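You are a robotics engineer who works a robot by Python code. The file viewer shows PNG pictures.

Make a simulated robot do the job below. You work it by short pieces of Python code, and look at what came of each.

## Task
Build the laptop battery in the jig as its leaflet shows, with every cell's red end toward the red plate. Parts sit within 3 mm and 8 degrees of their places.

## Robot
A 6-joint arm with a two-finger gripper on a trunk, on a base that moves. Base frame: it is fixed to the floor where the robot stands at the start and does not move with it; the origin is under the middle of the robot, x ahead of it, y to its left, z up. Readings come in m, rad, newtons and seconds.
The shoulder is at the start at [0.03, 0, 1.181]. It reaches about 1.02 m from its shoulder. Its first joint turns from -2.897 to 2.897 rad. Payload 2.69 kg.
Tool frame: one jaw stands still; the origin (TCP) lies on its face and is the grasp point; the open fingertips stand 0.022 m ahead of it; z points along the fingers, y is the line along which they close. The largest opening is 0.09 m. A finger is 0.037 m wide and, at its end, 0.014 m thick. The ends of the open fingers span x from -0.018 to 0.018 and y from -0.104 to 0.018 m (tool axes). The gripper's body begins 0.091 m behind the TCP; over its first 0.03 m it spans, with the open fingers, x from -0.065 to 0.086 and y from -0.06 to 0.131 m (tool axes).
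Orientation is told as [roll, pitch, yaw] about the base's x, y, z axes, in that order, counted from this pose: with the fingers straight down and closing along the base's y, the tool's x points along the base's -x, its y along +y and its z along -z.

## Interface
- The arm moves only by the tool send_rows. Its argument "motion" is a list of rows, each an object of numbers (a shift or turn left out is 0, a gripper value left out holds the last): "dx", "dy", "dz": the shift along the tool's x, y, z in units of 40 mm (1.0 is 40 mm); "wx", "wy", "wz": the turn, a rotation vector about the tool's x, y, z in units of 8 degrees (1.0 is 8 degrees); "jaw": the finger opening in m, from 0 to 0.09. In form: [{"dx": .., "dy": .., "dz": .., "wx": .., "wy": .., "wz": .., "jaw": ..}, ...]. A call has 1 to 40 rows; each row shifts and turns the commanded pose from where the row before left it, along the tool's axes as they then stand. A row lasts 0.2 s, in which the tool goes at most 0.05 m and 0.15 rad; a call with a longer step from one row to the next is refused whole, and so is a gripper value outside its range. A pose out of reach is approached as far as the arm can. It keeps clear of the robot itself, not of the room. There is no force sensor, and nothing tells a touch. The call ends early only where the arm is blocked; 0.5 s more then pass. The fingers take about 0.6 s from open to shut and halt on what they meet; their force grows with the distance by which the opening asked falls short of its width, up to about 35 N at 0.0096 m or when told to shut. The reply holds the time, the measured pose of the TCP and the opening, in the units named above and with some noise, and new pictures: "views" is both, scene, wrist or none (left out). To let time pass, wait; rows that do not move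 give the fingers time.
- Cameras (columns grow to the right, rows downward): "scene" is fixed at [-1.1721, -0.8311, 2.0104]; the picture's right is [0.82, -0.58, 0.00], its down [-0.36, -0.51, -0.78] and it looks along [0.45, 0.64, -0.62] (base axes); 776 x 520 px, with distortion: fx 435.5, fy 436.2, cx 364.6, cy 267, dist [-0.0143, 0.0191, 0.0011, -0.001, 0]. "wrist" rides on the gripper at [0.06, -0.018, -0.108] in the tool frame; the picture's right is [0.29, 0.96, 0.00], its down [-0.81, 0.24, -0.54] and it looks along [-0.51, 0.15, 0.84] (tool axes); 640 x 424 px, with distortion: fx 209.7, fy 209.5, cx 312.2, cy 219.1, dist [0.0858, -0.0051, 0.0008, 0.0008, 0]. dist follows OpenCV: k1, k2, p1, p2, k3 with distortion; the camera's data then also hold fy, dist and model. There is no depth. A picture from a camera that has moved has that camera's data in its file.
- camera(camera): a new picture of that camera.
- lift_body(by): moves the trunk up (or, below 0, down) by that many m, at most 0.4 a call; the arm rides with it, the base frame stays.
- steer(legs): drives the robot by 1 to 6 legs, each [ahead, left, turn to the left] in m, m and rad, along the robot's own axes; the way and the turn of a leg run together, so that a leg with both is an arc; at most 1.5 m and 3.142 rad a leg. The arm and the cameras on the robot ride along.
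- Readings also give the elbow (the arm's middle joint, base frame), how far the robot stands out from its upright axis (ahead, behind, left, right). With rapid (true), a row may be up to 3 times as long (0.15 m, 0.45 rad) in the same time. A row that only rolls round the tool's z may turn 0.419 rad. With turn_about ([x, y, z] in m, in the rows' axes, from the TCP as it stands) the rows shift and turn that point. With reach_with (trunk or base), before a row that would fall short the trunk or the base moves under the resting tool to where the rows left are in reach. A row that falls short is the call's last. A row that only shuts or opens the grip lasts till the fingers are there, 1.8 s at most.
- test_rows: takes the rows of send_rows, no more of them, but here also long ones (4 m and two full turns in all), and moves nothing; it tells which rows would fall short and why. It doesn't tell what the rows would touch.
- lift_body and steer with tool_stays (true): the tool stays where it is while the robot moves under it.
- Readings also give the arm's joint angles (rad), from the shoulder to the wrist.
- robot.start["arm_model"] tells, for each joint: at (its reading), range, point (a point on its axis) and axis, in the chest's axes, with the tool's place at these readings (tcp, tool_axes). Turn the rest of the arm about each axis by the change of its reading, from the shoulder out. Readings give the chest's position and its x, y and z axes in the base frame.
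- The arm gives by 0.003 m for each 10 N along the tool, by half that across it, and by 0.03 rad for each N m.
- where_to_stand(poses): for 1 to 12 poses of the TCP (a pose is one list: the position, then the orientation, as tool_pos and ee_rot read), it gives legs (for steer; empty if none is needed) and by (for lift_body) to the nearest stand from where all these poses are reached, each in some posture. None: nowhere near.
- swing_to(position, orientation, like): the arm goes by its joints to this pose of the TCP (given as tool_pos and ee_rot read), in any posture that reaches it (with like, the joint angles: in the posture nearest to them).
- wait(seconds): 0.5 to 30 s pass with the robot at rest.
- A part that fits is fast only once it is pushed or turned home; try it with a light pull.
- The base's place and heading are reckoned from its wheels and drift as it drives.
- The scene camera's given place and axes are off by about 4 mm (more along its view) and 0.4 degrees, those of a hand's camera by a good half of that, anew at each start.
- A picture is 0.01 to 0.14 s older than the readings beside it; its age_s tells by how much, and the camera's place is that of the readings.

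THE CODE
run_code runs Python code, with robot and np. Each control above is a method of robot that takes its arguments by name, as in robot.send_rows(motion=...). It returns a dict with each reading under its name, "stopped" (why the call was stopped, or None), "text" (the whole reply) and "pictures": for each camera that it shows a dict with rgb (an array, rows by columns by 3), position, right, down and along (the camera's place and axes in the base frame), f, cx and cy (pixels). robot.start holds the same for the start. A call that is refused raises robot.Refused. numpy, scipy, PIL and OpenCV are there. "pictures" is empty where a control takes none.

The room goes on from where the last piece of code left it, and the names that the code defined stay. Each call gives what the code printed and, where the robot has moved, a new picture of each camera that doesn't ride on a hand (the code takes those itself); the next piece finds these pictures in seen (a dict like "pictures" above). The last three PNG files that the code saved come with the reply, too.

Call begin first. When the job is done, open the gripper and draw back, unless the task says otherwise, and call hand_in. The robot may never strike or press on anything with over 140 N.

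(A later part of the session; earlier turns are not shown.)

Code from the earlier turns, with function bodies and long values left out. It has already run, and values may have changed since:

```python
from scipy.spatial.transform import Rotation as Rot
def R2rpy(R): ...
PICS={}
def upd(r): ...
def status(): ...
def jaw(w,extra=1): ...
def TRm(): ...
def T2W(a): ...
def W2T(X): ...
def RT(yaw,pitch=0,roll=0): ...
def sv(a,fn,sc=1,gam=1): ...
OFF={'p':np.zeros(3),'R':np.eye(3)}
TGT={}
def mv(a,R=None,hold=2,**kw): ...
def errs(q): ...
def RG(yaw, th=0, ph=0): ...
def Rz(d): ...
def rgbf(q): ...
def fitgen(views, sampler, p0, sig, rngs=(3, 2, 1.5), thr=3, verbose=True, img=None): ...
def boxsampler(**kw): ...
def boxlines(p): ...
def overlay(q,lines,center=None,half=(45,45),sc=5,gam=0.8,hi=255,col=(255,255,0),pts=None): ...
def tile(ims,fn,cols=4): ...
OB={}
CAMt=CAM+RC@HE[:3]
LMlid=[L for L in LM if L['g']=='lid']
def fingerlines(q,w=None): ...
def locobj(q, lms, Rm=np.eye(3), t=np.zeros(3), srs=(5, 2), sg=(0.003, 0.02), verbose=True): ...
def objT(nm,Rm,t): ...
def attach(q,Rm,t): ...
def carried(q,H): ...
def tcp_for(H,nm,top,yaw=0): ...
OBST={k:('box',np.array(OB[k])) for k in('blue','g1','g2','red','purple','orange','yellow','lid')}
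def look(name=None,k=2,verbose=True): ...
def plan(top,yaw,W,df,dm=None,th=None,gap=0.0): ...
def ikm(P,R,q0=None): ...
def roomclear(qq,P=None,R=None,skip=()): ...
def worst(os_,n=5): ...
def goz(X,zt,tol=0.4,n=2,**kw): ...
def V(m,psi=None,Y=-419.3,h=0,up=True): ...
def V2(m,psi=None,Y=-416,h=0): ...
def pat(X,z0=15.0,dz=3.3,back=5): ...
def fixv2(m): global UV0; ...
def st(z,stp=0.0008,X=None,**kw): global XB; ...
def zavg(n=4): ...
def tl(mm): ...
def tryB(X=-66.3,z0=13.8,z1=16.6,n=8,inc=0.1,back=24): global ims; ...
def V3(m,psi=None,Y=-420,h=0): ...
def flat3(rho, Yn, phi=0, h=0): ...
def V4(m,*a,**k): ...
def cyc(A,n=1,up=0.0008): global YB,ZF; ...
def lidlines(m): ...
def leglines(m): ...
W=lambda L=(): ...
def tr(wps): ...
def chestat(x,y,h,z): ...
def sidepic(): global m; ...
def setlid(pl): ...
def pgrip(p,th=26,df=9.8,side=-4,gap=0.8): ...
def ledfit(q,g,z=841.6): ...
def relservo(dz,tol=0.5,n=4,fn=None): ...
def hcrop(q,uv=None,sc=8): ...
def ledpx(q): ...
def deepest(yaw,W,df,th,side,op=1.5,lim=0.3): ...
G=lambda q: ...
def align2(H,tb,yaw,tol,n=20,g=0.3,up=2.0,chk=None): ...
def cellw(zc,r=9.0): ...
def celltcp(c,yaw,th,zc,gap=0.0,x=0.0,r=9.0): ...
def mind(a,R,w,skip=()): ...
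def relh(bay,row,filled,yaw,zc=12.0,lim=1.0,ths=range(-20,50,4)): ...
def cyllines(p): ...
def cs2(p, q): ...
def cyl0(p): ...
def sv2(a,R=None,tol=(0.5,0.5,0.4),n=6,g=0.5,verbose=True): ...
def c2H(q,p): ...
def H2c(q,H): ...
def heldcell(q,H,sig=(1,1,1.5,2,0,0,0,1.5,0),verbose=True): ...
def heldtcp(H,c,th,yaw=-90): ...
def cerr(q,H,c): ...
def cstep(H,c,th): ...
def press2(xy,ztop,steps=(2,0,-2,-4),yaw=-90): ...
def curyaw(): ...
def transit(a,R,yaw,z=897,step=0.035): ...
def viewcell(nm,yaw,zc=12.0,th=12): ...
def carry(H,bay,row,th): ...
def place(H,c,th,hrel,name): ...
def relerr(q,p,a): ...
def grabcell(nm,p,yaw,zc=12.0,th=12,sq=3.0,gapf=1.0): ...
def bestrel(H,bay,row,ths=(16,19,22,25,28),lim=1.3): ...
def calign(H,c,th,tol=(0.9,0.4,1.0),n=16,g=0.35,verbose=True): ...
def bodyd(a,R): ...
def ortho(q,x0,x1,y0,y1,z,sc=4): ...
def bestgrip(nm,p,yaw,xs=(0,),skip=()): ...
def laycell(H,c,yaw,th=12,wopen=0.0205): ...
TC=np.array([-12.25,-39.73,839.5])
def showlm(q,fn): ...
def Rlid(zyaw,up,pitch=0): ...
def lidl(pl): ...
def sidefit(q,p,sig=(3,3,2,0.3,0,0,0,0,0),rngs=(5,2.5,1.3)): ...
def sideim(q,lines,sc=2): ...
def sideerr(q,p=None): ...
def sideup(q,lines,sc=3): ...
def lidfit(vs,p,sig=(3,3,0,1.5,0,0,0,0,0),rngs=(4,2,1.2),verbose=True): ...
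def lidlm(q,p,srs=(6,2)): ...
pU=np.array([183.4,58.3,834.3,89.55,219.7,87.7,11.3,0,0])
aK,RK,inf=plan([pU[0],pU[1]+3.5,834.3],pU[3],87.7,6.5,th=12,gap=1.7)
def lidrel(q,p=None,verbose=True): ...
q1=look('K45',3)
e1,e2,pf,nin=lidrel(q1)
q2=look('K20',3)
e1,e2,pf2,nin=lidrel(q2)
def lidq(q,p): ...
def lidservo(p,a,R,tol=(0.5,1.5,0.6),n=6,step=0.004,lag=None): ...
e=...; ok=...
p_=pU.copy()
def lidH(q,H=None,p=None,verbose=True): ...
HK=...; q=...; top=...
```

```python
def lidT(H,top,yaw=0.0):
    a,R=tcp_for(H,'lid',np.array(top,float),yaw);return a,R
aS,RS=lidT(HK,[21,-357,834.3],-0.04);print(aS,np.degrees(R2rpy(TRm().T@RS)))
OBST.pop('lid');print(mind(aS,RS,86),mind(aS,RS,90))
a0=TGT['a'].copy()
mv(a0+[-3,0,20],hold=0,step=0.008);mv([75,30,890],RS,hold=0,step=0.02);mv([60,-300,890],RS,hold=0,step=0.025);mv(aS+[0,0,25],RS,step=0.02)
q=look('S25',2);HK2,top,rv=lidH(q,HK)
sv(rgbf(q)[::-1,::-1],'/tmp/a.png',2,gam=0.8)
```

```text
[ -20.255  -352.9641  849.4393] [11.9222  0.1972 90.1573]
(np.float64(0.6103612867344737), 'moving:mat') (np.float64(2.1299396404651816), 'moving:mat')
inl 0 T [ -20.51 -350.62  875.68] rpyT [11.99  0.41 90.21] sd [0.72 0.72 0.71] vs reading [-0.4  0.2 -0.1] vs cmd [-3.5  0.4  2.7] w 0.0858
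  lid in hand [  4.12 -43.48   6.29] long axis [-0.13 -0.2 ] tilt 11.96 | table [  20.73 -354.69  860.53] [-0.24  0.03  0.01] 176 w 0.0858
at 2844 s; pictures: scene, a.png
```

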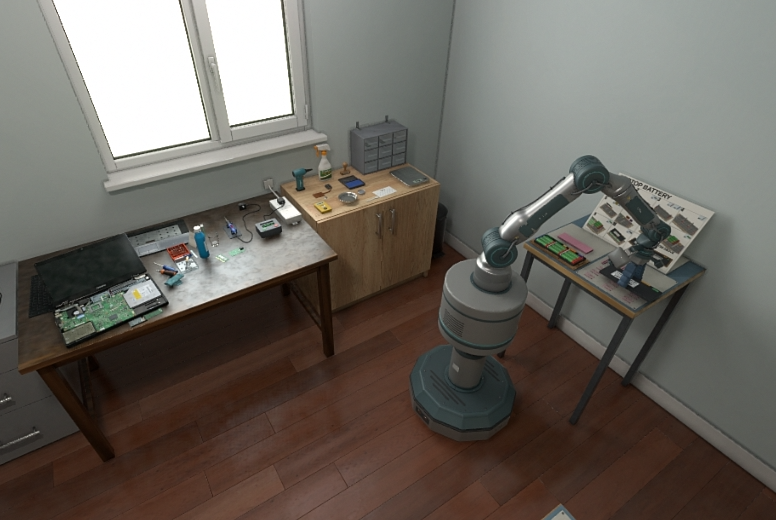

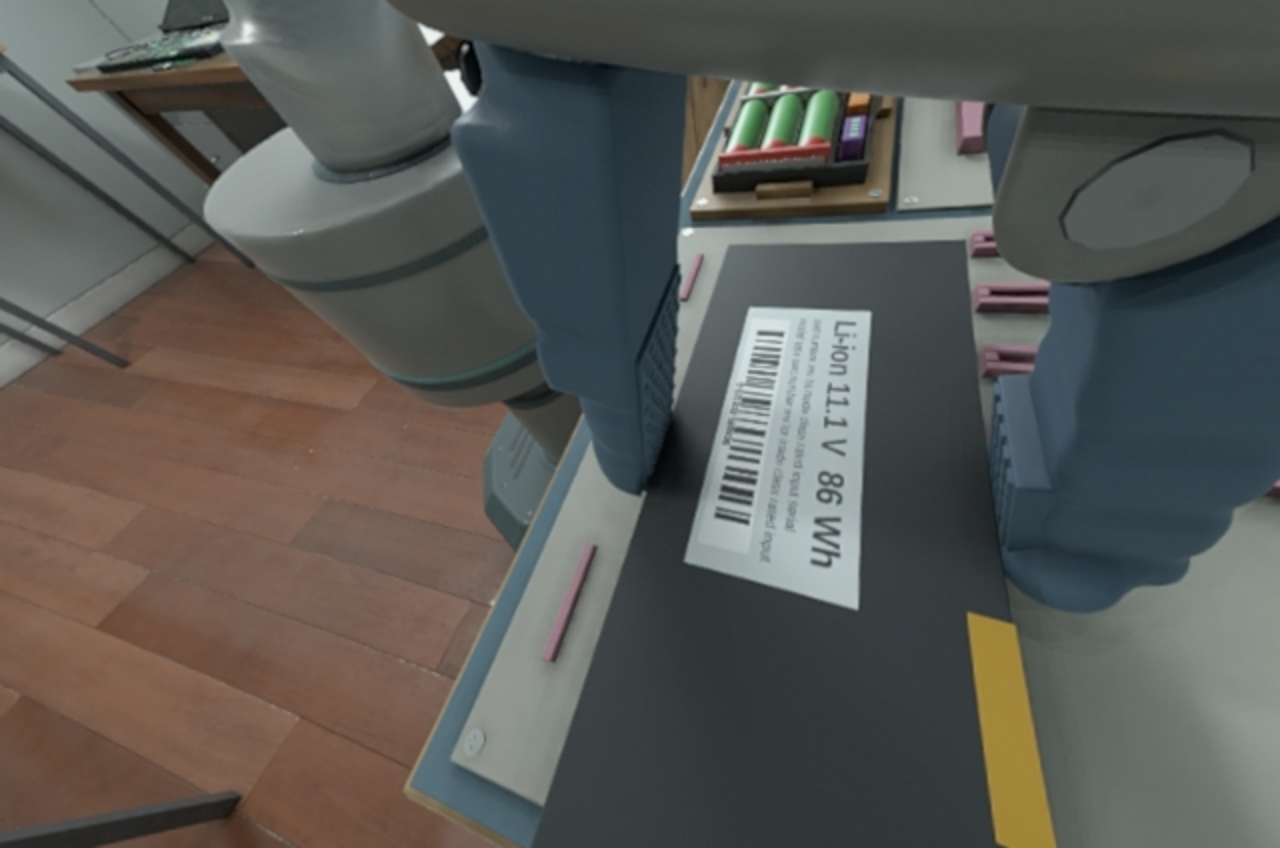

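```python
q,ok=sv2(aS+[0,-0.5,8],RS,tol=(1.2,1.2,0.8),n=4)
for dz in(3,0.3):
    mv(aS+[0,-0.5,dz],step=0.003);q=look(None,2,False);HK2,top,rv=lidH(q,HK);print(errs(q)[0].round(2))
jaw(0.09,2);q=look(None,2,False);HK3,top,rv=lidH(q,HK)
mv(TGT['a']+[-1.2,0,0]);mv(TGT['a']+[0,0,14],step=0.004);q=look(None,2,False);_,top,rv=lidH(q,p=np.r_[top,90.0])
mv(TGT['a']+[0,0,40],hold=0)
pS=np.r_[top[:2],834.3,90.04+rv[2],219.7,87.7,11.3,0,0]
aM,RM,inf=plan(pS[:3],pS[3]-180,87.7,6.5,th=12,gap=1.7)
mv([20,-355,910],RG(0,6),hold=0);mv(aM+[0,0,40],RM);q=look('M40',2);_,top,rv=lidH(q,p=pS);status()
sv(rgbf(q)[::-1,::-1],'/tmp/a.png',2,gam=0.8)
```

```text
0 [1.35 2.78 2.16] [-0.18  0.01  0.07] 0
    1 [-0.52  0.03  0.72] [-0.18  0.09  0.05] 0
  lid in hand [  4.1  -43.48   6.33] long axis [-0.12 -0.22] tilt 11.94 | table [  22.26 -357.9   837.77] [-0.2  -0.04 -0.01] 177 w 0.0858
[ 1.26 -0.37  0.46]
  lid in hand [  4.1  -43.48   6.33] long axis [-0.12 -0.22] tilt 11.95 | table [  21.43 -357.84  836.  ] [-0.21  0.01  0.03] 177 w 0.0858
[ 0.44 -0.34  1.43]
  lid in hand [  4.02 -44.18   7.41] long axis [-0.04 -0.43] tilt 12.26 | table [  22.   -358.09  834.34] [ 0.07 -0.24  0.01] 178 w 0.0902
  lid in hand [  3.82 -48.91  21.01] long axis [-0.04 -0.39] tilt 12.21 | table [  21.98 -358.44  833.2 ] [ 0.   -0.17 -0.01] 186 w 0.0902
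inl 38 T [  67.32 -358.9   890.1 ] rpyT [ 11.95  -0.04 -90.06] sd [0.25 0.23 0.29] vs reading [ 1.1 -0.4 -0.4] vs cmd [-0.  -0.4  3.7] w 0.0902
  lid in hand [ -0.95 -56.12  45.17] long axis [-0.1   0.02] tilt 11.95 | table [  21.76 -359.83  834.29] [-0.08  0.01 -0.01] 179 w 0.0902
t 2857.5 pos [ 0.5201 -0.3877  0.891 ] rpy [ 11.97   0.06 -96.72] w 0.0902 q [0.69 0.52 0.   1.72 0.19 0.74 0.8 ]
at 2858 s; pictures: scene, a.png
```

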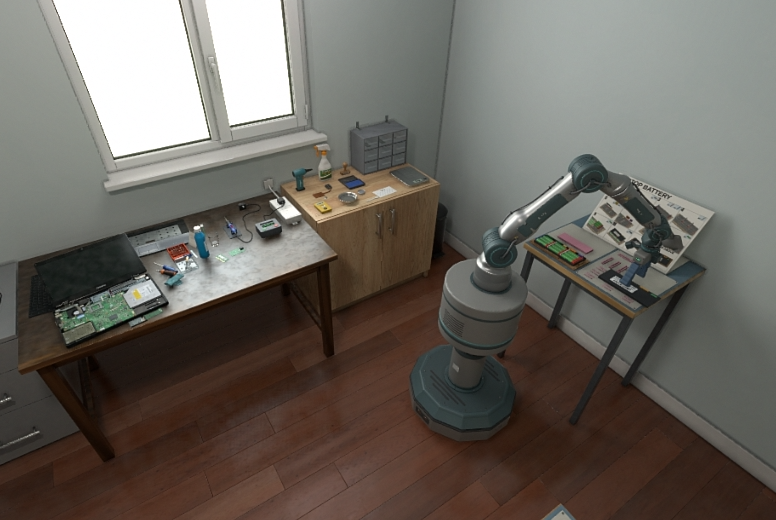

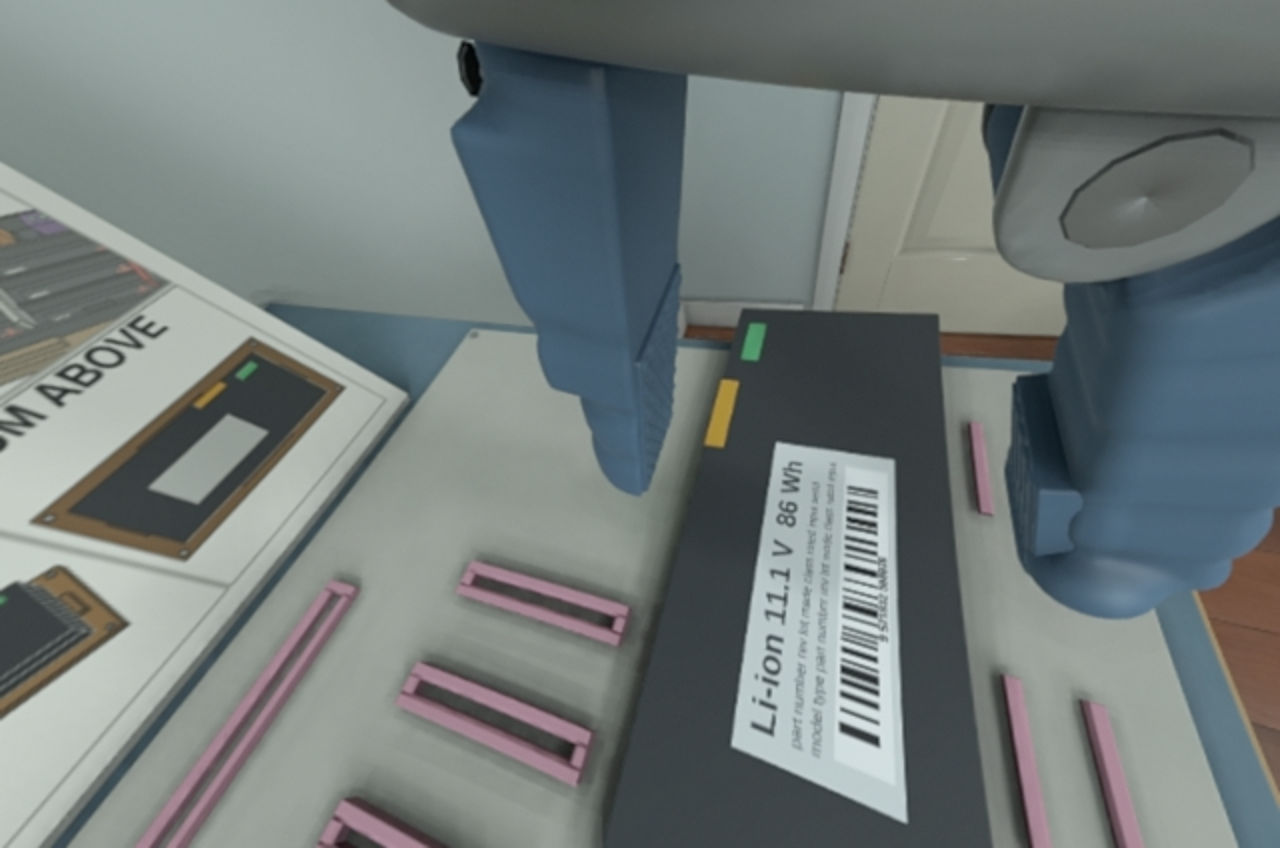

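```python
pS=np.r_[top[:2],834.3,90.04+rv[2],219.7,87.7,11.3,0,0]
aM,RM,inf=plan(pS[:3]+[0,2.5,0],pS[3]-180,87.7,6.5,th=12,gap=1.7);print(mind(aM,RM,90),mind(aM,RM,86))
q,e,ok=lidservo(pS,aM+[0,0,20],RM,tol=(1.2,2,1.2),n=3,step=0.01)
q,e,ok=lidservo(pS,aM+[0,0,11],RM,n=8);assert ok
q,e,ok=lidservo(pS,aM+[0,0,6],RM,tol=(0.7,2,1.0),n=5);assert ok
q,e,ok=lidservo(pS,aM+[0,0,2.5],RM,tol=(1.0,2,1.0),n=2);assert e[2]<1.5
q,e,ok=lidservo(pS,aM,RM,tol=(1.0,2,0.45),n=5);assert ok
print(jaw(0.082,2))
q=look(None,2,False);HK,top,rv=lidH(q,p=pS)
mv(aM+[0,0,6],step=0.003);q=look(None,2,False);HK,top,rv=lidH(q,HK)
for i in range(2):
    upd(robot.wait(seconds=3));q=look(None,2,False);HK,top,rv=lidH(q,HK)
```

```text
(np.float64(2.1073280465783455), 'moving:mat') (np.float64(0.5942104570564197), 'moving:mat')
    0 err [ 1.59 -0.91  0.59] yaw 0.11 tilt [-0.05  0.07] 154 lid [  21.7 -359.7  834.1]
    1 err [ 0.01 -0.46  0.46] yaw 0.11 tilt [ 0.06 -0.  ] 158 lid [  21.7 -359.8  834.3]
    0 err [ 0.83 -0.35  0.87] yaw 0.11 tilt [0.01 0.05] 158 lid [  22.3 -360.2  833.9]
    1 err [0.46 0.85 0.24] yaw 0.10 tilt [0.02 0.02] 157 lid [  22.1 -359.8  833.9]
    0 err [0.69 0.16 0.5 ] yaw 0.09 tilt [ 0.07 -0.04] 154 lid [  21.8 -359.8  834. ]
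    0 err [ 0.16 -1.02  0.46] yaw 0.10 tilt [ 0.01 -0.01] 150 lid [  21.8 -359.9  834.3]
    0 err [ 0.24 -1.32  1.44] yaw 0.10 tilt [ 0.05 -0.08] 152 lid [  21.6 -359.6  834.2]
    1 err [-0.09  0.16 -0.61] yaw 0.13 tilt [ 0.02 -0.09] 153 lid [  21.9 -359.9  834. ]
    2 err [ 0.03 -0.3  -0.73] yaw 0.13 tilt [ 0.05 -0.1 ] 152 lid [  21.7 -359.8  834. ]
    3 err [ 0.03 -0.35 -0.67] yaw 0.13 tilt [ 0.04 -0.09] 150 lid [  21.8 -359.8  834. ]
    4 err [ 0.12 -0.69 -0.17] yaw 0.12 tilt [ 0.01 -0.04] 152 lid [  21.7 -359.7  834.1]
0.0854
  lid in hand [ -1.49 -43.35   7.06] long axis [0.06 0.06] tilt 11.89 | table [  24.06 -359.95  834.12] [-0.13  0.05  0.01] 152 w 0.0854
  lid in hand [ -1.49 -43.35   7.06] long axis [0.06 0.07] tilt 11.89 | table [  23.77 -359.14  838.56] [-0.05 -0.17  0.04] 155 w 0.0854
  lid in hand [ -1.49 -43.35   7.06] long axis [0.06 0.07] tilt 11.88 | table [  23.93 -359.41  838.9 ] [-0.06 -0.18  0.04] 155 w 0.0854
  lid in hand [ -1.49 -43.35   7.07] long axis [0.06 0.07] tilt 11.89 | table [  23.94 -359.42  838.89] [-0.07 -0.17  0.04] 155 w 0.0854
at 2875 s; pictures: scene
```

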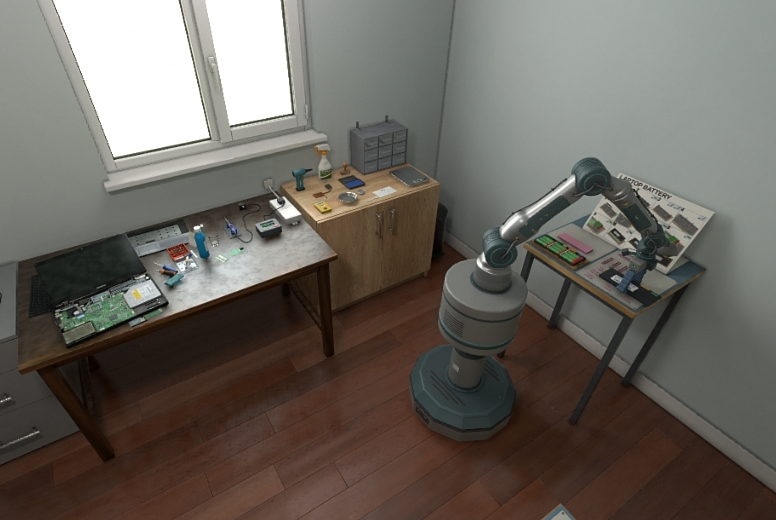

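```python
print(OB.get('tray'))
pT=np.array([-12.25,-39.73,839.5,90,219.7,87.8,10,0,0])
for vn in('full1','full2','bayL','now','LA1','Rb'):
    try: fitgen([PICS[vn]],boxsampler(which='top',trim=3,ds=3),pT,[1,1,0,0.5,0.3,0.3,0,0,0],rngs=(1.5,1.0))
    except Exception as e: print(vn,e)
ZL=839.5+11.3
aT,RTl=lidT(HK,[TC[0]+0.15,TC[1],ZL],-0.11);print(aT,np.degrees(R2rpy(TRm().T@RTl)),mind(aT,RTl,86),mind(aT,RTl,90))
a0=TGT['a'].copy()
mv([a0[0],a0[1],892],hold=0,step=0.012);mv([a0[0]-10,-200,894],RTl,hold=0,step=0.025);mv(aT+[0,0,27],RTl,step=0.025)
q=look('T27',2);HK2,top,rv=lidH(q,HK);status()
sv(rgbf(q)[::-1,::-1],'/tmp/a.png',2,gam=0.8)
```

```text
[103.2317 -39.4609 844.7076  90.0065 219.8519  87.97    12.5   ]
fit [-12.46 -39.05 839.5   89.87 219.86  87.98  10.     0.     0.  ] sd [0.05 0.05 0.   0.05 0.09 0.11 0.   0.   0.  ] n 82 med 0.4
fit [-12.38 -38.96 839.5   89.9  219.87  87.93  10.     0.     0.  ] sd [0.05 0.05 0.   0.04 0.09 0.1  0.   0.   0.  ] n 93 med 0.41
fit [-11.87 -39.87 839.5   90.09 219.97  87.82  10.     0.     0.  ] sd [0.09 0.09 0.   0.06 0.16 0.14 0.   0.   0.  ] n 77 med 0.37
fit [-12.34 -39.02 839.5   90.25 220.    88.2   10.     0.     0.  ] sd [0.07 0.16 0.   0.06 0.25 0.12 0.   0.   0.  ] n 70 med 0.52
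fit [-12.12 -39.97 839.5   90.19 220.65  87.84  10.     0.     0.  ] sd [0.1  0.1  0.   0.07 0.18 0.16 0.   0.   0.  ] n 70 med 0.52
fit [-12.44 -39.81 839.5   90.17 219.7   87.8   10.     0.     0.  ] sd [0.06 0.21 0.   0.12 0.3  0.11 0.   0.   0.  ] n 31 med 0.34
[ 28.862  -38.2505 866.649 ] [ 11.8883   0.0596 -89.9973] (np.float64(4.140420870135592), 'moving:front') (np.float64(5.838181725971135), 'fixed:back')
inl 125 T [ 27.23 -35.85 891.41] rpyT [ 12.02  -0.06 -89.74] sd [0.21 0.21 0.3 ] vs reading [0.3 0.4 0.2] vs cmd [-2.3  0.8  1.6] w 0.0854
  lid in hand [ -1.51 -43.35   7.08] long axis [0.06 0.09] tilt 11.92 | table [-13.69 -37.56 875.46] [-0.14 -0.1   0.14] 155 w 0.0854
t 2880.6 pos [ 0.5187 -0.063   0.8918] rpy [ 12.03   0.   -96.49] w 0.0854 q [0.08 0.22 0.   2.21 0.01 0.5  1.53]
at 2881 s; pictures: scene, a.png
```

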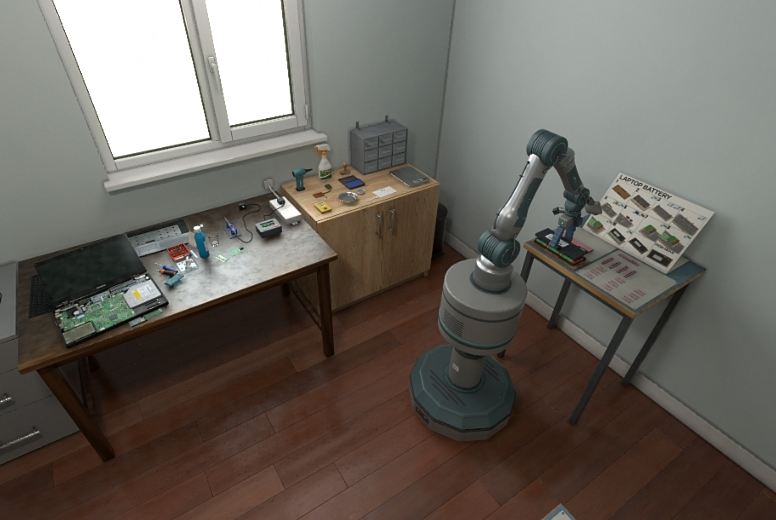

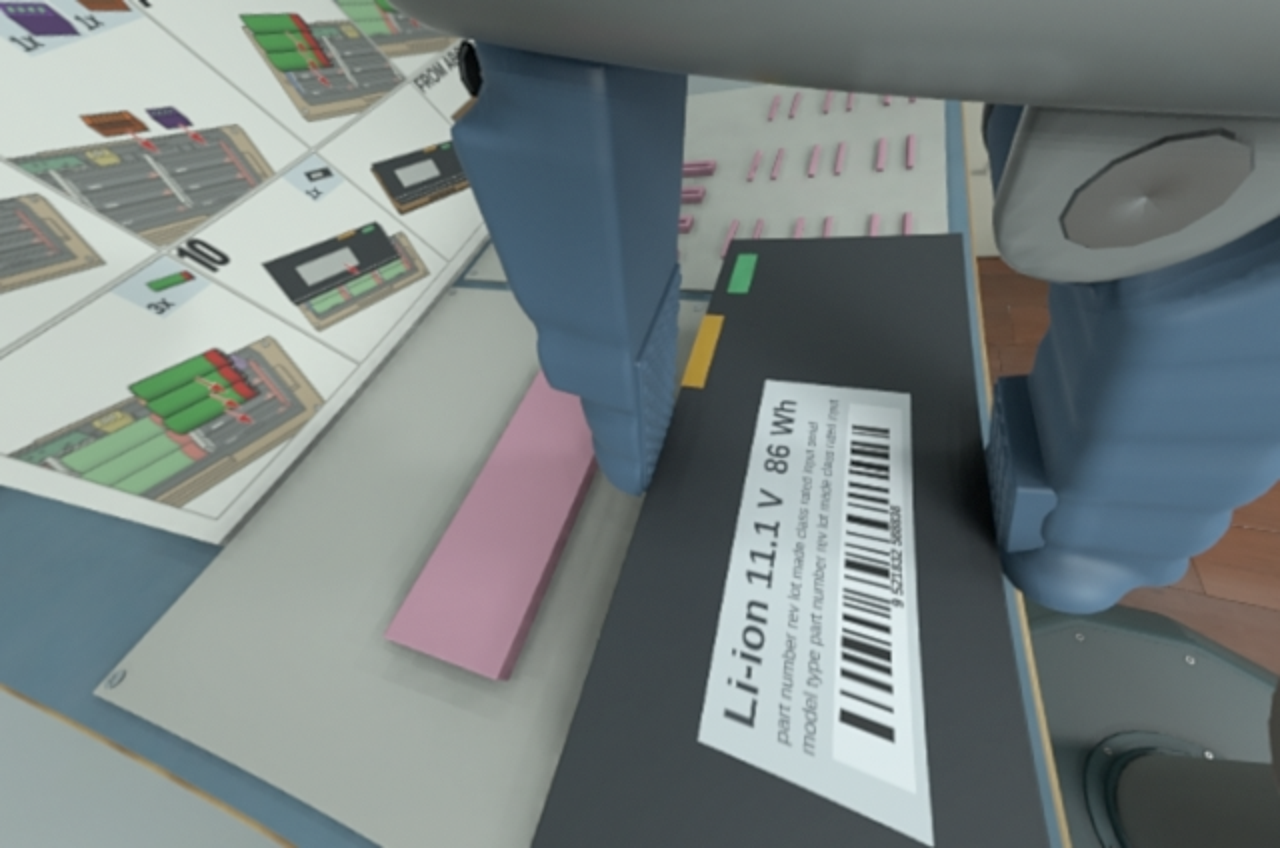

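```python
LT=np.array([-12.25+0.15,-39.5,ZL]);LYAW=-0.06
def lalign(h,tol=(0.4,0.5,0.8),ytol=0.15,n=14,g=0.35,first=True):
    a,R=lidT(HK,LT+[0,0,h],LYAW)
    for i in range(n):
        mv(a,R,step=0.003,test=False);q=look(None,2,False);H1,top,rv=lidH(q,HK,verbose=False)
        e=top-LT-[0,0,h];er=rv-[0,0,LYAW];Rm,t=carried(q,HK);t0,rv0=objT('lid',Rm,t)
        print('  h',h,i,'err',e.round(2),er.round(2),'slip',(top-t0).round(2),(rv-rv0).round(2),q['nin'],q['jaw'])
        if np.abs(top-t0).max()>0.6 or np.abs(rv-rv0).max()>0.5: print('   moved in the grip');return q,e,False
        if (np.abs(e)<tol).all() and abs(er[2])<ytol and np.abs(er[:2]).max()<0.45: return q,e,True
        if i==n-1: break
        OFF['p']=OFF['p']-TRm()@(np.where(np.abs(e)>1.3,0.7,g)*e)*1e-3
        OFF['R']=Rot.from_rotvec(-0.4*TRm()@np.radians(er*(np.abs(er)>[0.2,0.2,0.08]))).as_matrix()@OFF['R']
    return q,e,False
q,e,ok=lalign(18,tol=(1,1,1),ytol=0.3,n=5)
q,e,ok=lalign(12);assert ok
q,e,ok=lalign(6.5,n=1)
```

```text
h 18 0 err [-0.96  1.88 -1.58] [-0.17 -0.08  0.15] slip [ 0.   -0.02 -0.01] [-0.01  0.02 -0.  ] 128 0.0854
  h 18 1 err [0.62 0.38 0.08] [-0.17 -0.15  0.13] slip [ 0.   -0.02 -0.01] [-0.01  0.03 -0.01] 129 0.0854
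  h 12 0 err [ 0.21 -1.14  0.32] [-0.16 -0.08  0.14] slip [ 0.   -0.01 -0.01] [-0.02  0.03 -0.  ] 127 0.0854
  h 12 1 err [ 0.32 -0.8  -0.12] [-0.16 -0.09  0.16] slip [ 0.   -0.02 -0.01] [-0.01  0.02 -0.01] 128 0.0854
  h 12 2 err [-0.51  0.66 -0.91] [-0.17 -0.16 -0.35] slip [ 0.   -0.02 -0.01] [-0.02  0.03 -0.01] 126 0.0854
  h 12 3 err [-0.04 -0.26  0.15] [-0.16 -0.04  0.06] slip [ 0.   -0.01 -0.01] [-0.01  0.03 -0.  ] 125 0.0854
  h 6.5 0 err [-0.11 -1.52  0.27] [-0.13 -0.05  0.12] slip [ 0.   -0.01 -0.01] [-0.    0.02 -0.  ] 125 0.0854
at 2887 s; pictures: scene
```

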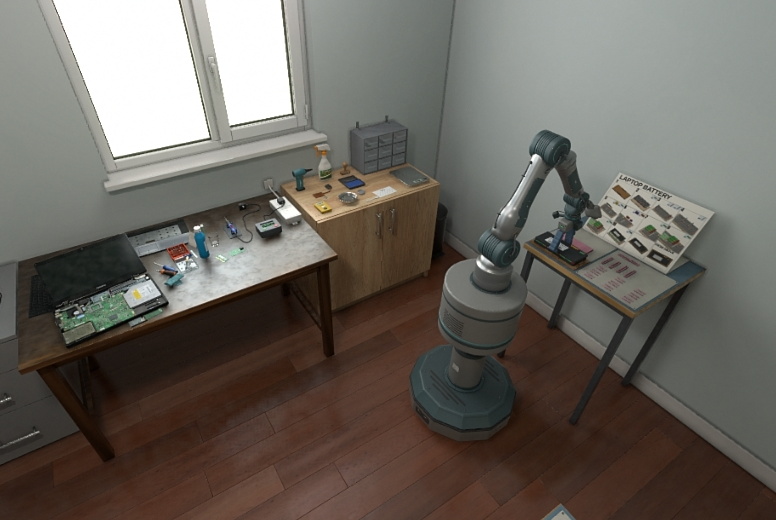

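```python
q,e,ok=lalign(5,tol=(0.3,0.6,0.8),ytol=0.15);assert ok
q,e,ok=lalign(1.5,n=1)
sv(rgbf(q)[::-1,::-1],'/tmp/a.png',2,gam=0.8)
```

```text
h 5 0 err [-0.03 -0.97  0.47] [-0.15 -0.05  0.12] slip [ 0.   -0.01 -0.01] [-0.01  0.02 -0.  ] 127 0.0854
  h 5 1 err [ 0.02 -0.98  0.51] [-0.16 -0.05  0.12] slip [ 0.   -0.02 -0.01] [-0.01  0.02 -0.01] 124 0.0854
  h 5 2 err [-1.01 -0.23  0.24] [-0.14 -0.05  0.19] slip [ 0.   -0.01 -0.01] [-0.01  0.02 -0.  ] 125 0.0854
  h 5 3 err [ 0.14  0.46 -0.3 ] [-0.14 -0.03 -0.34] slip [ 0.   -0.01 -0.01] [-0.01  0.02 -0.01] 126 0.0854
  h 5 4 err [ 0.12  0.56 -0.4 ] [-0.13 -0.02 -0.34] slip [ 0.   -0.01 -0.01] [-0.01  0.03 -0.01] 125 0.0854
  h 5 5 err [-0.32  0.11 -0.25] [-0.12 -0.03  0.16] slip [ 0.   -0.01 -0.01] [-0.01  0.02 -0.01] 125 0.0854
  h 5 6 err [-0.73 -0.18 -0.48] [-0.11 -0.03  0.16] slip [ 0.   -0.01 -0.01] [-0.    0.02 -0.  ] 125 0.0854
  h 5 7 err [-0.7  -0.16 -0.46] [-0.13 -0.03  0.17] slip [ 0.   -0.01 -0.01] [-0.01  0.02 -0.  ] 126 0.0854
  h 5 8 err [0.37 0.16 0.02] [-0.14 -0.04  0.17] slip [ 0.   -0.01 -0.01] [-0.01  0.03 -0.  ] 126 0.0854
  h 5 9 err [ 0.42  1.09 -0.02] [-0.14  0.05 -0.33] slip [ 0.   -0.01 -0.02] [-0.01  0.03 -0.01] 122 0.0854
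  h 5 10 err [ 0.28 -0.16 -0.65] [-0.12  0.06 -0.32] slip [ 0.   -0.01 -0.02] [-0.01  0.03 -0.  ] 125 0.0854
  h 5 11 err [-0.04 -0.62 -0.21] [-0.09  0.09  0.18] slip [ 0.   -0.01 -0.02] [-0.01  0.03 -0.  ] 126 0.0854
  h 5 12 err [0.2  0.17 0.72] [-0.12  0.1   0.13] slip [ 0.   -0.01 -0.02] [-0.01  0.03 -0.  ] 125 0.0854
  h 1.5 0 err [0.77 0.34 0.75] [-0.13  0.18  0.08] slip [-0.   -0.01 -0.02] [-0.01  0.03 -0.  ] 122 0.0854
at 2897 s; pictures: scene, a.png
```

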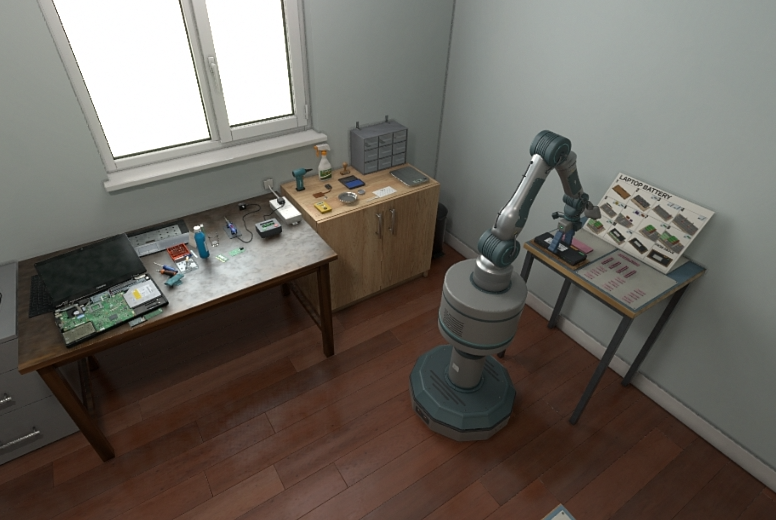

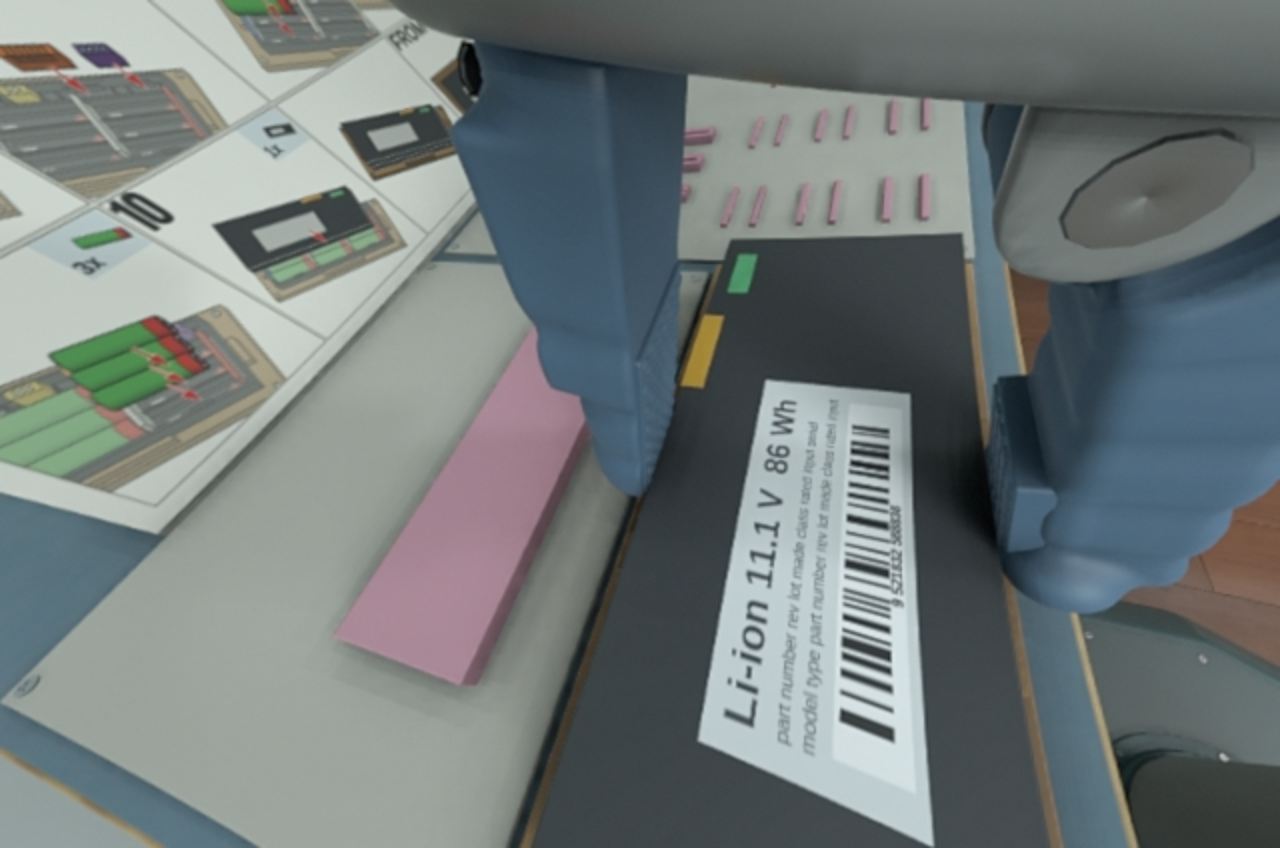

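```python
OFF['p']=OFF['p']-TRm()@np.array([0.55,0.1,0.2])*1e-3
q,e,ok=lalign(1.2,n=1)
q,e,ok=lalign(0,n=1)
```

```text
h 1.2 0 err [ 0.33 -0.23  0.59] [-0.11  0.08  0.16] slip [ 0.   -0.01 -0.02] [-0.01  0.04 -0.  ] 123 0.0854
  h 0 0 err [ 0.33 -1.16  0.46] [-0.1   0.14  0.04] slip [-0.01 -0.01 -0.02] [-0.01  0.03 -0.  ] 125 0.0854
at 2899 s; pictures: scene
```

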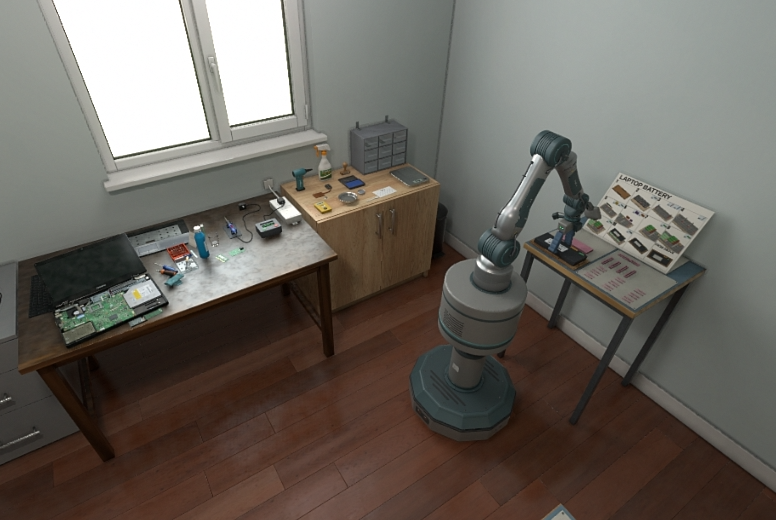

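```python
OFF['p']=OFF['p']-TRm()@np.array([0.1,-0.6,0.0])*1e-3
q,e,ok=lalign(-0.3,n=1)
if abs(e[1])>0.7:
    OFF['p']=OFF['p']-TRm()@np.array([0,0.6*e[1],0.0])*1e-3;q,e,ok=lalign(-0.3,n=1)
q,e,ok=lalign(-1.5,n=1)
jaw(0.09,2);q=look(None,2,False);H_,top,rv=lidH(q,HK)
mv(TGT['a']+[1.3,0,1.0]);mv(TGT['a']+[0,0,14],step=0.004);q=look(None,3,False);_,top,rv=lidH(q,p=np.r_[top,90.0])
sv(rgbf(q)[::-1,::-1],'/tmp/a.png',2,gam=0.8)
```

```text
h -0.3 0 err [ 0.23 -0.24  0.5 ] [-0.12  0.04  0.08] slip [-0.   -0.01 -0.02] [-0.01  0.03 -0.  ] 123 0.0854
  h -1.5 0 err [ 0.27 -0.22  1.66] [-0.13  0.06  0.08] slip [ 0.   -0.01 -0.02] [-0.02  0.03 -0.  ] 124 0.0854
  lid in hand [ -1.61 -43.72   5.14] long axis [0.03 0.16] tilt 11.83 | table [-12.11 -39.89 851.17] [-0.18  0.03  0.04] 150 w 0.0897
  lid in hand [ -1.87 -48.14  20.69] long axis [0.04 0.13] tilt 11.78 | table [-12.03 -39.75 851.12] [-0.17  0.03  0.02] 154 w 0.0897
at 2904 s; pictures: scene, a.png
```

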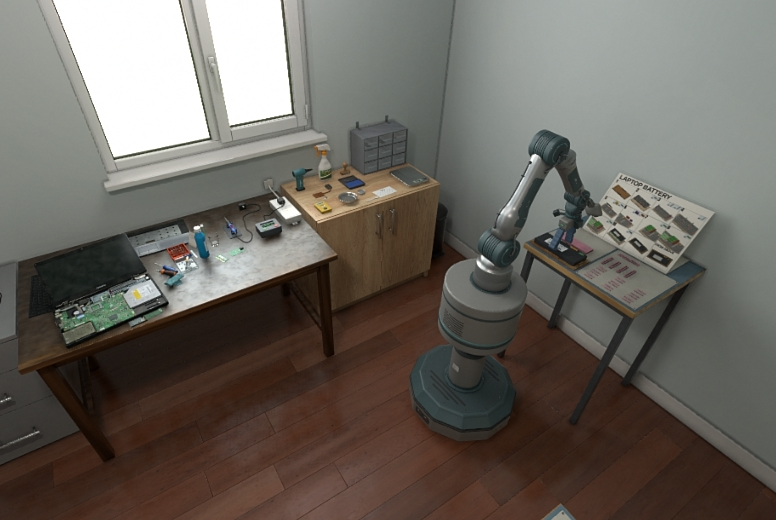

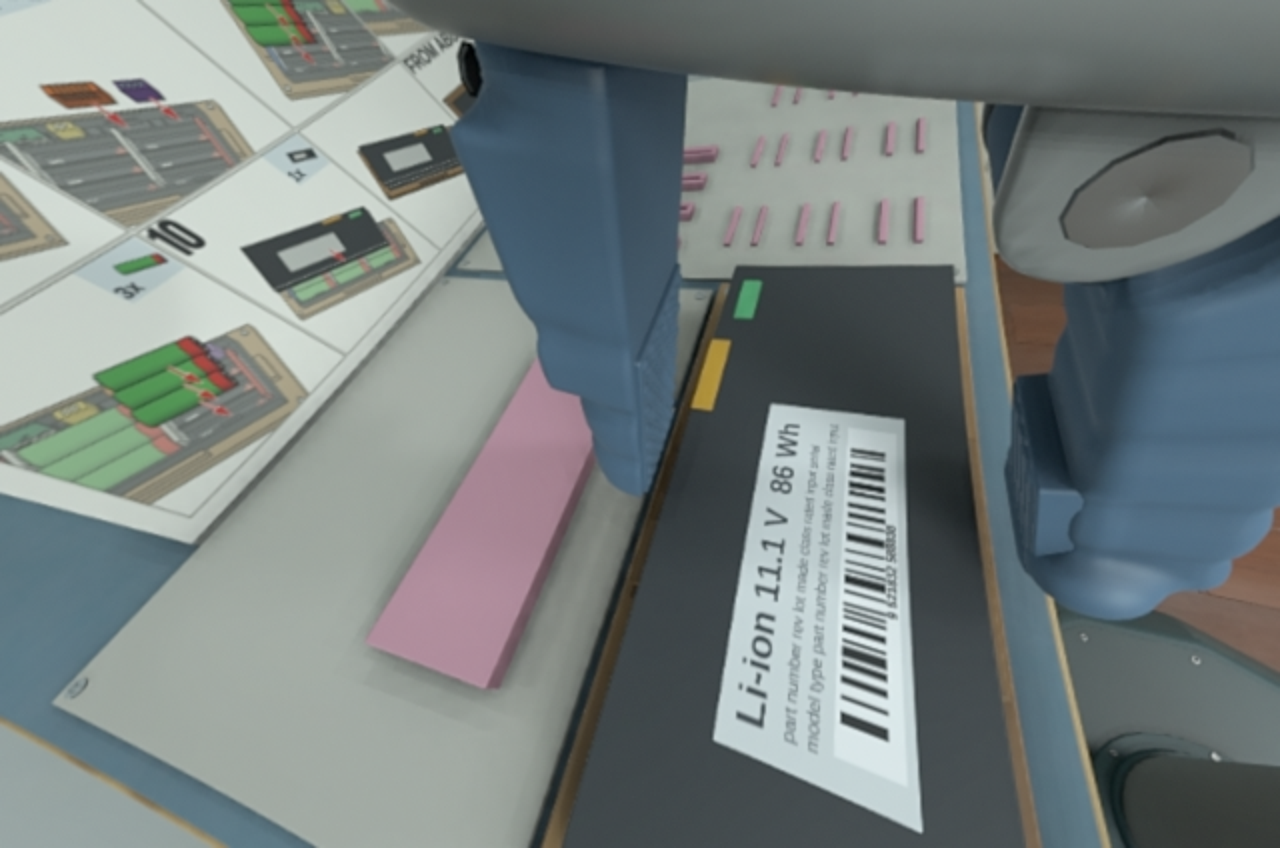

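```python
pF_=np.r_[top,90.05,219.7,87.7,11.3,0,0];OBST['lid']=('box',pF_.copy())
mv(TGT['a']+[0,0,12],hold=0)
for y_ in(-39.6,35,-114):
    q=press2((-12.2,y_),851.0,steps=(0,-3,-7) if y_==-39.6 else (0,-2.5,-5))
    q=look(None,2,False)
    try: lidH(q,p=pF_)
    except Exception as e: print(e)
mv(TGT['a']+[0,0,20],hold=0);jaw(0.09)
mv([30,-38,885],RG(-90,12));q=look(None,3);lidH(q,p=pF_)
```

```text
press 0 tip z 853.21 [ 0.3 -0.   2.2] [-0.21 -0.02 -0.03] 37
  press -3 tip z 851.29 [0.3 0.2 3.3] [-0.16 -0.11  0.  ] 34
  press -7 tip z 851.03 [0.2 0.3 7. ] [-0.23 -0.29  0.01] 38
  lid in hand [-0.33  5.66 39.71] long axis [-0.03  0.12] tilt 0.03 | table [-12.22 -39.59 851.19] [-0.29 -0.05  0.04] 116 w 0.0001
  press 0 tip z 851.93 [0.7 1.2 0.9] [-0.18 -0.03  0.08] 79
  press -2.5 tip z 851.50 [0.6 1.2 3. ] [-0.13 -0.18  0.08] 81
  press -5 tip z 851.48 [0.6 1.2 5.5] [-0.11 -0.21  0.07] 80
too few 1
  lid in hand [-74.96   5.18  38.35] long axis [ 0.03 -0.17] tilt 0.04 | table [-12.03 -39.75 851.12] [-0.    0.    0.01] 0 w 0.0001
  press 0 tip z 851.66 [-0.3  0.6  0.7] [-0.14 -0.06  0.08] 40
  press -2.5 tip z 851.26 [-0.2  0.6  2.8] [-0.11 -0.22  0.05] 41
  press -5 tip z 851.28 [-0.3  0.5  5.3] [-0.08 -0.23  0.09] 40
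  lid in hand [74.46  6.5  38.43] long axis [-0.06 -0.13] tilt 0.07 | table [-12.38 -39.85 851.17] [-0.04 -0.11  0.09] 97 w 0.0001
inl 128 T [ 28.39 -35.1  883.85] rpyT [ 11.75  -0.23 -90.08] sd [0.19 0.18 0.17] vs reading [ 0.3 -1.5  0.7] vs cmd [-1.7  2.   2. ] w 0.0896
  lid in hand [ -4.76 -46.19  24.06] long axis [-0.19 -0.11] tilt 11.68 | table [-11.94 -39.94 850.91] [-0.17 -0.06  0.09] 159 w 0.0896
at 2928 s; pictures: scene
```

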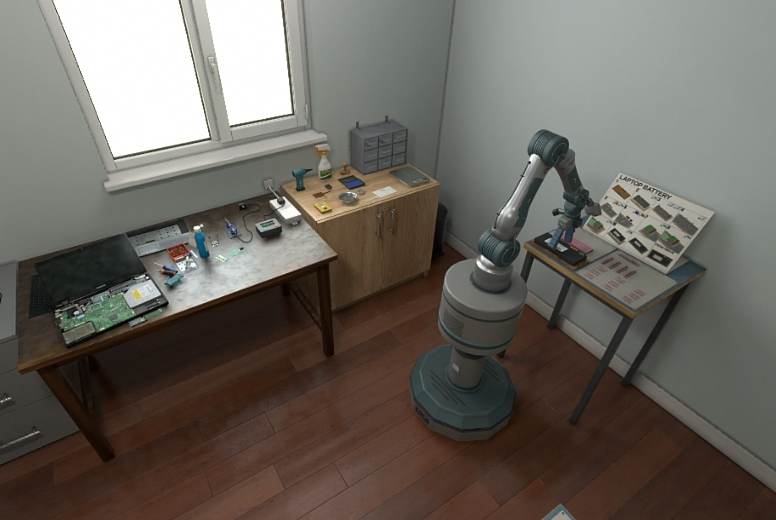

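```python
pS=np.r_[-12.1,-39.8,851.1,90.08,219.7,87.7,11.3,0,0]
aM,RM,inf=plan(pS[:3],-89.92,87.7,7.5,th=12,gap=1.5);OBST.pop('lid');print(mind(aM,RM,90),mind(aM,RM,86))
q,e,ok=lidservo(pS,aM+[0,0,12],RM,tol=(0.6,2,1.0),n=8);assert ok
q,e,ok=lidservo(pS,aM+[0,0,6.5],RM,tol=(0.8,2,1.0),n=5);assert ok
q,e,ok=lidservo(pS,aM+[0,0,2.5],RM,tol=(1.0,2,1.0),n=2);assert e[2]<1.5
q,e,ok=lidservo(pS,aM,RM,tol=(1.0,2,0.8),n=3)
mv(aM+[-1.2,0,0],step=0.002);print(jaw(0.084,2))
q=look(None,2,False);H0_,top,rv=lidH(q,p=pS);print(W2T(q['P']).round(2))
for dz in(1.2,2.4):
    mv(aM+[-1.2,0,dz],step=0.002);q=look(None,2,False);H_,top,rv=lidH(q,p=pS);print(dz,W2T(q['P']).round(2),errs(q)[0].round(2))
mv(aM+[-1.2,0,0],step=0.002);jaw(0.09,2);q=look(None,2,False);H_,top,rv=lidH(q,p=pS)
mv(aM+[0,0,0]);mv(aM+[0,0,16],step=0.004);q=look(None,2,False);H_,top,rv=lidH(q,p=pS)
```

```text
(np.float64(5.726976540484737), 'moving:front') (np.float64(1.813753777631483), 'moving:front')
    0 err [-1.9   1.49 -0.69] yaw -0.11 tilt [-0.17 -0.03] 158 lid [-12.  -39.9 850.8]
    1 err [-0.17 -0.04  0.08] yaw -0.11 tilt [-0.19 -0.17] 160 lid [-12.1 -40.  851.3]
    0 err [ 0.22 -0.71 -0.22] yaw -0.11 tilt [-0.15 -0.1 ] 154 lid [-12.1 -40.  851. ]
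    0 err [-0.23 -0.72 -0.42] yaw -0.12 tilt [-0.16 -0.1 ] 146 lid [-12.1 -40.  850.9]
    0 err [ 0.14 -1.69 -0.22] yaw -0.12 tilt [-0.12 -0.13] 145 lid [-12.  -39.8 850.9]
0.0862
  lid in hand [  0.81 -43.42   5.3 ] long axis [-0.06 -0.15] tilt 11.98 | table [-11.61 -39.87 851.21] [-0.14  0.09  0.06] 148 w 0.0862
[ 29.79 -40.61 865.35]
  lid in hand [  0.82 -43.44   5.31] long axis [-0.06 -0.16] tilt 12.00 | table [-11.36 -39.85 851.29] [-0.13  0.09  0.05] 148 w 0.0862
1.2 [ 30.05 -40.61 865.46] [ 0.2  -0.87 -1.03]
  lid in hand [  0.79 -43.51   5.68] long axis [-0.05 -0.1 ] tilt 12.42 | table [-11.16 -39.76 851.17] [-0.2   0.25 -0.01] 147 w 0.0862
2.4 [ 30.18 -40.51 865.9 ] [ 0.33 -0.78 -1.78]
  lid in hand [  0.88 -44.29   4.44] long axis [-0.05 -0.15] tilt 12.27 | table [-11.27 -39.89 850.9 ] [-0.13  0.02  0.03] 145 w 0.0901
  lid in hand [  1.33 -48.7   19.97] long axis [-0.03 -0.23] tilt 12.17 | table [-11.28 -39.85 851.12] [-0.07  0.    0.03] 159 w 0.0901
at 2939 s; pictures: scene
```

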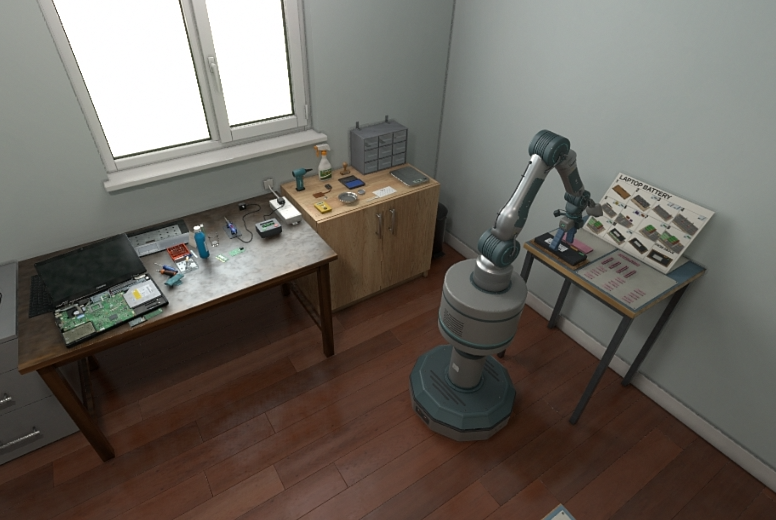

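```python
mv(TGT['a']+[0,0,12],hold=0)
q=press2((-11.6,-39.7),851.0,steps=(0,-3,-6))
mv(TGT['a']+[0,0,25],hold=0);jaw(0.09)
mv([20,-30,925],RT(0));v1=look('fin1',3);_,top,rv=lidH(v1,p=pS)
pLf=lidfit([v1],np.r_[top,90.05,219.7,87.7,11.3,0,0],sig=(1,1,0.5,0.5,0,0,0,0,0),rngs=(1.5,1))
sv(rgbf(v1)[::-1,::-1],'/tmp/a.png',2,gam=0.7)
for a_,R_ in[([-70,0,915],RT(0,-12))]:
    qq,e=ikm(T2W(a_),R_);print(qq.round(2),e,W2T(T2W(a_)+R_@CAMt).round(1),worst([roomclear(qq)]))
```

```text
press 0 tip z 851.66 [ 0.1 -0.7  0.7] [-0.21  0.04  0.01] 38
  press -3 tip z 851.04 [-0.2 -0.5  3. ] [-0.16 -0.15  0.01] 36
  press -6 tip z 850.96 [-0.1 -0.6  6. ] [-0.15 -0.19  0.02] 36
inl 105 T [ 18.06 -29.21 925.4 ] rpyT [-0.21  0.25 -0.04] sd [0.09 0.07 0.08] vs reading [-0.6 -1.7  1. ] vs cmd [-2.2 -0.   3. ] w 0.09
  lid in hand [ 29.01 -10.26  74.07] long axis [57.3  -0.05] tilt 0.12 | table [-11.28 -39.72 851.49] [-0.16  0.13  0.09] 205 w 0.09
fit [-11.44 -39.79 851.26  90.1  219.7   87.7   11.3    0.     0.  ] sd [0.04 0.04 0.07 0.04 0.   0.   0.   0.   0.  ] n 91 med 0.35
[-0.02 -0.02  0.    2.44 -0.03  0.51  0.09] 3.924284357887797e-09 [-152.6  -16.9 1008. ] [('hand-tray', 47), ('hand-top', 68), ('hand-cells', 101), ('hand-legL', 131), ('arm-tray', 146)]
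at 2955 s; pictures: scene, a.png
```

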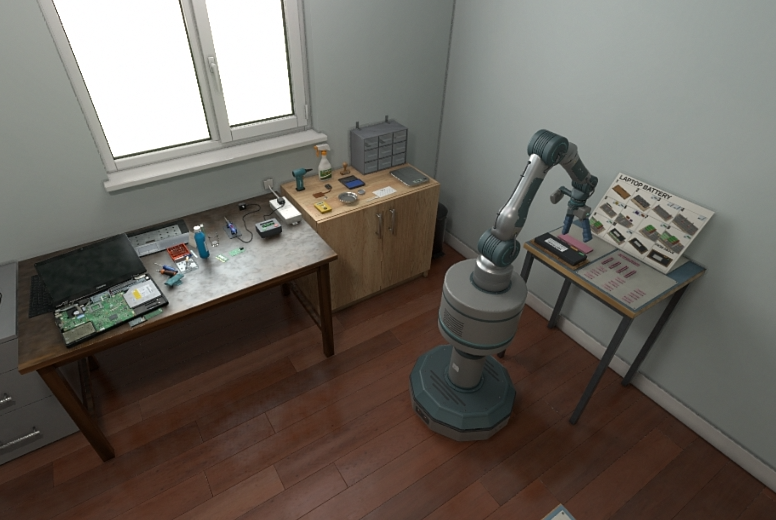

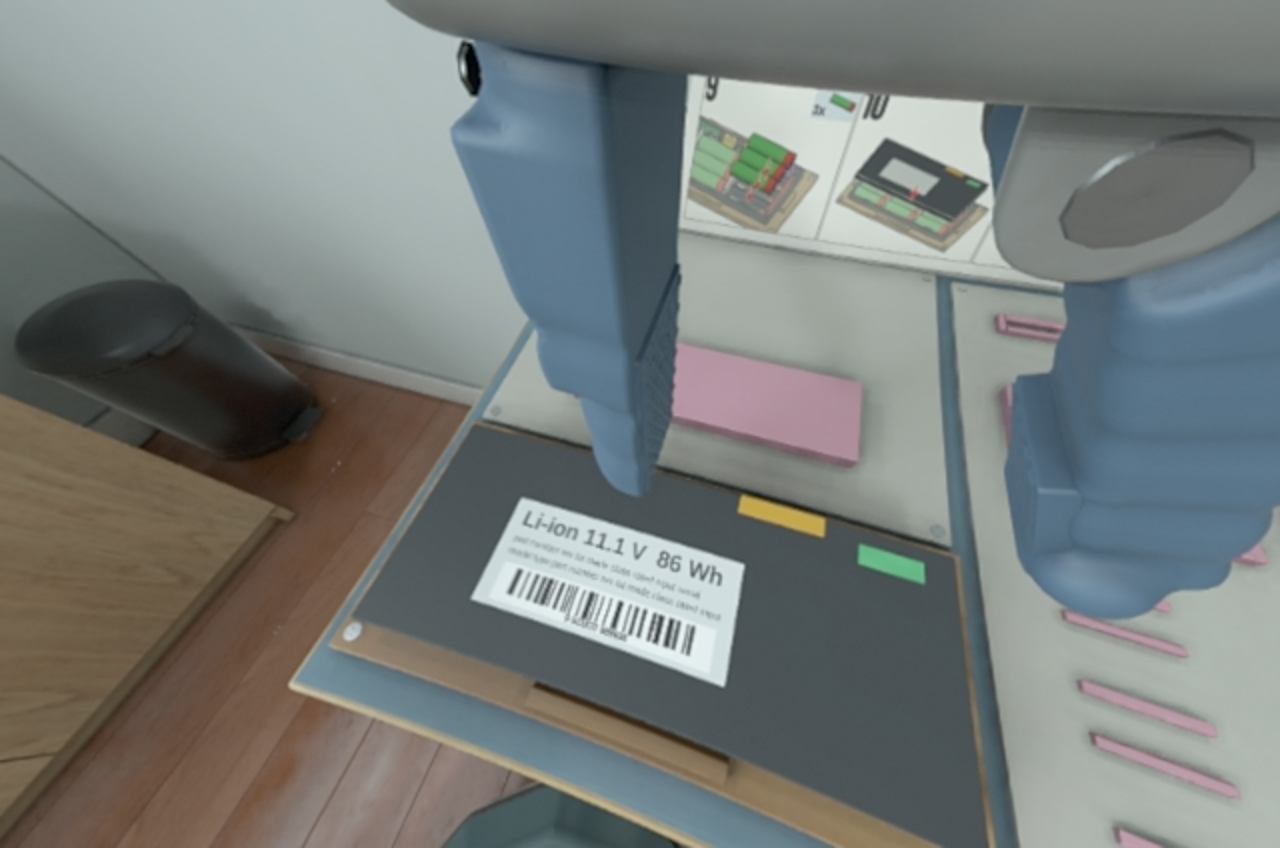

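```python
mv([-65,0,905],RT(0,-12));v2=look('fin2',4)
mv([40,-120,920],RT(45),hold=0);mv([95,-205,872],RT(125));v3=look('fin3',4)
def zoom(v,cen,half,sc,gam=0.5,hi=190): return overlay(v,[],center=np.array(cen,float),half=half,sc=sc,gam=gam,hi=hi)
tile([zoom(v2,[-56,-40,842],(190,80),4),zoom(v3,[20,-100,840],(190,80),4)],'/tmp/a.png',1)
```

```text
inl 82 T [-65.63  -0.52 904.85] rpyT [ -0.51 -12.05  -0.09] sd [0.15 0.13 0.14] vs reading [ 0.8 -0.1  1.3] vs cmd [-0.9 -1.3  2.4] w 0.09
inl 6 T [  94.39 -206.32  871.39] rpyT [  0.03   0.18 124.85] sd [0.25 0.16 0.36] vs reading [ 0.2 -1.8  0.1] vs cmd [-0.9 -2.1  2. ] w 0.09
at 2961 s; pictures: scene, a.png
```

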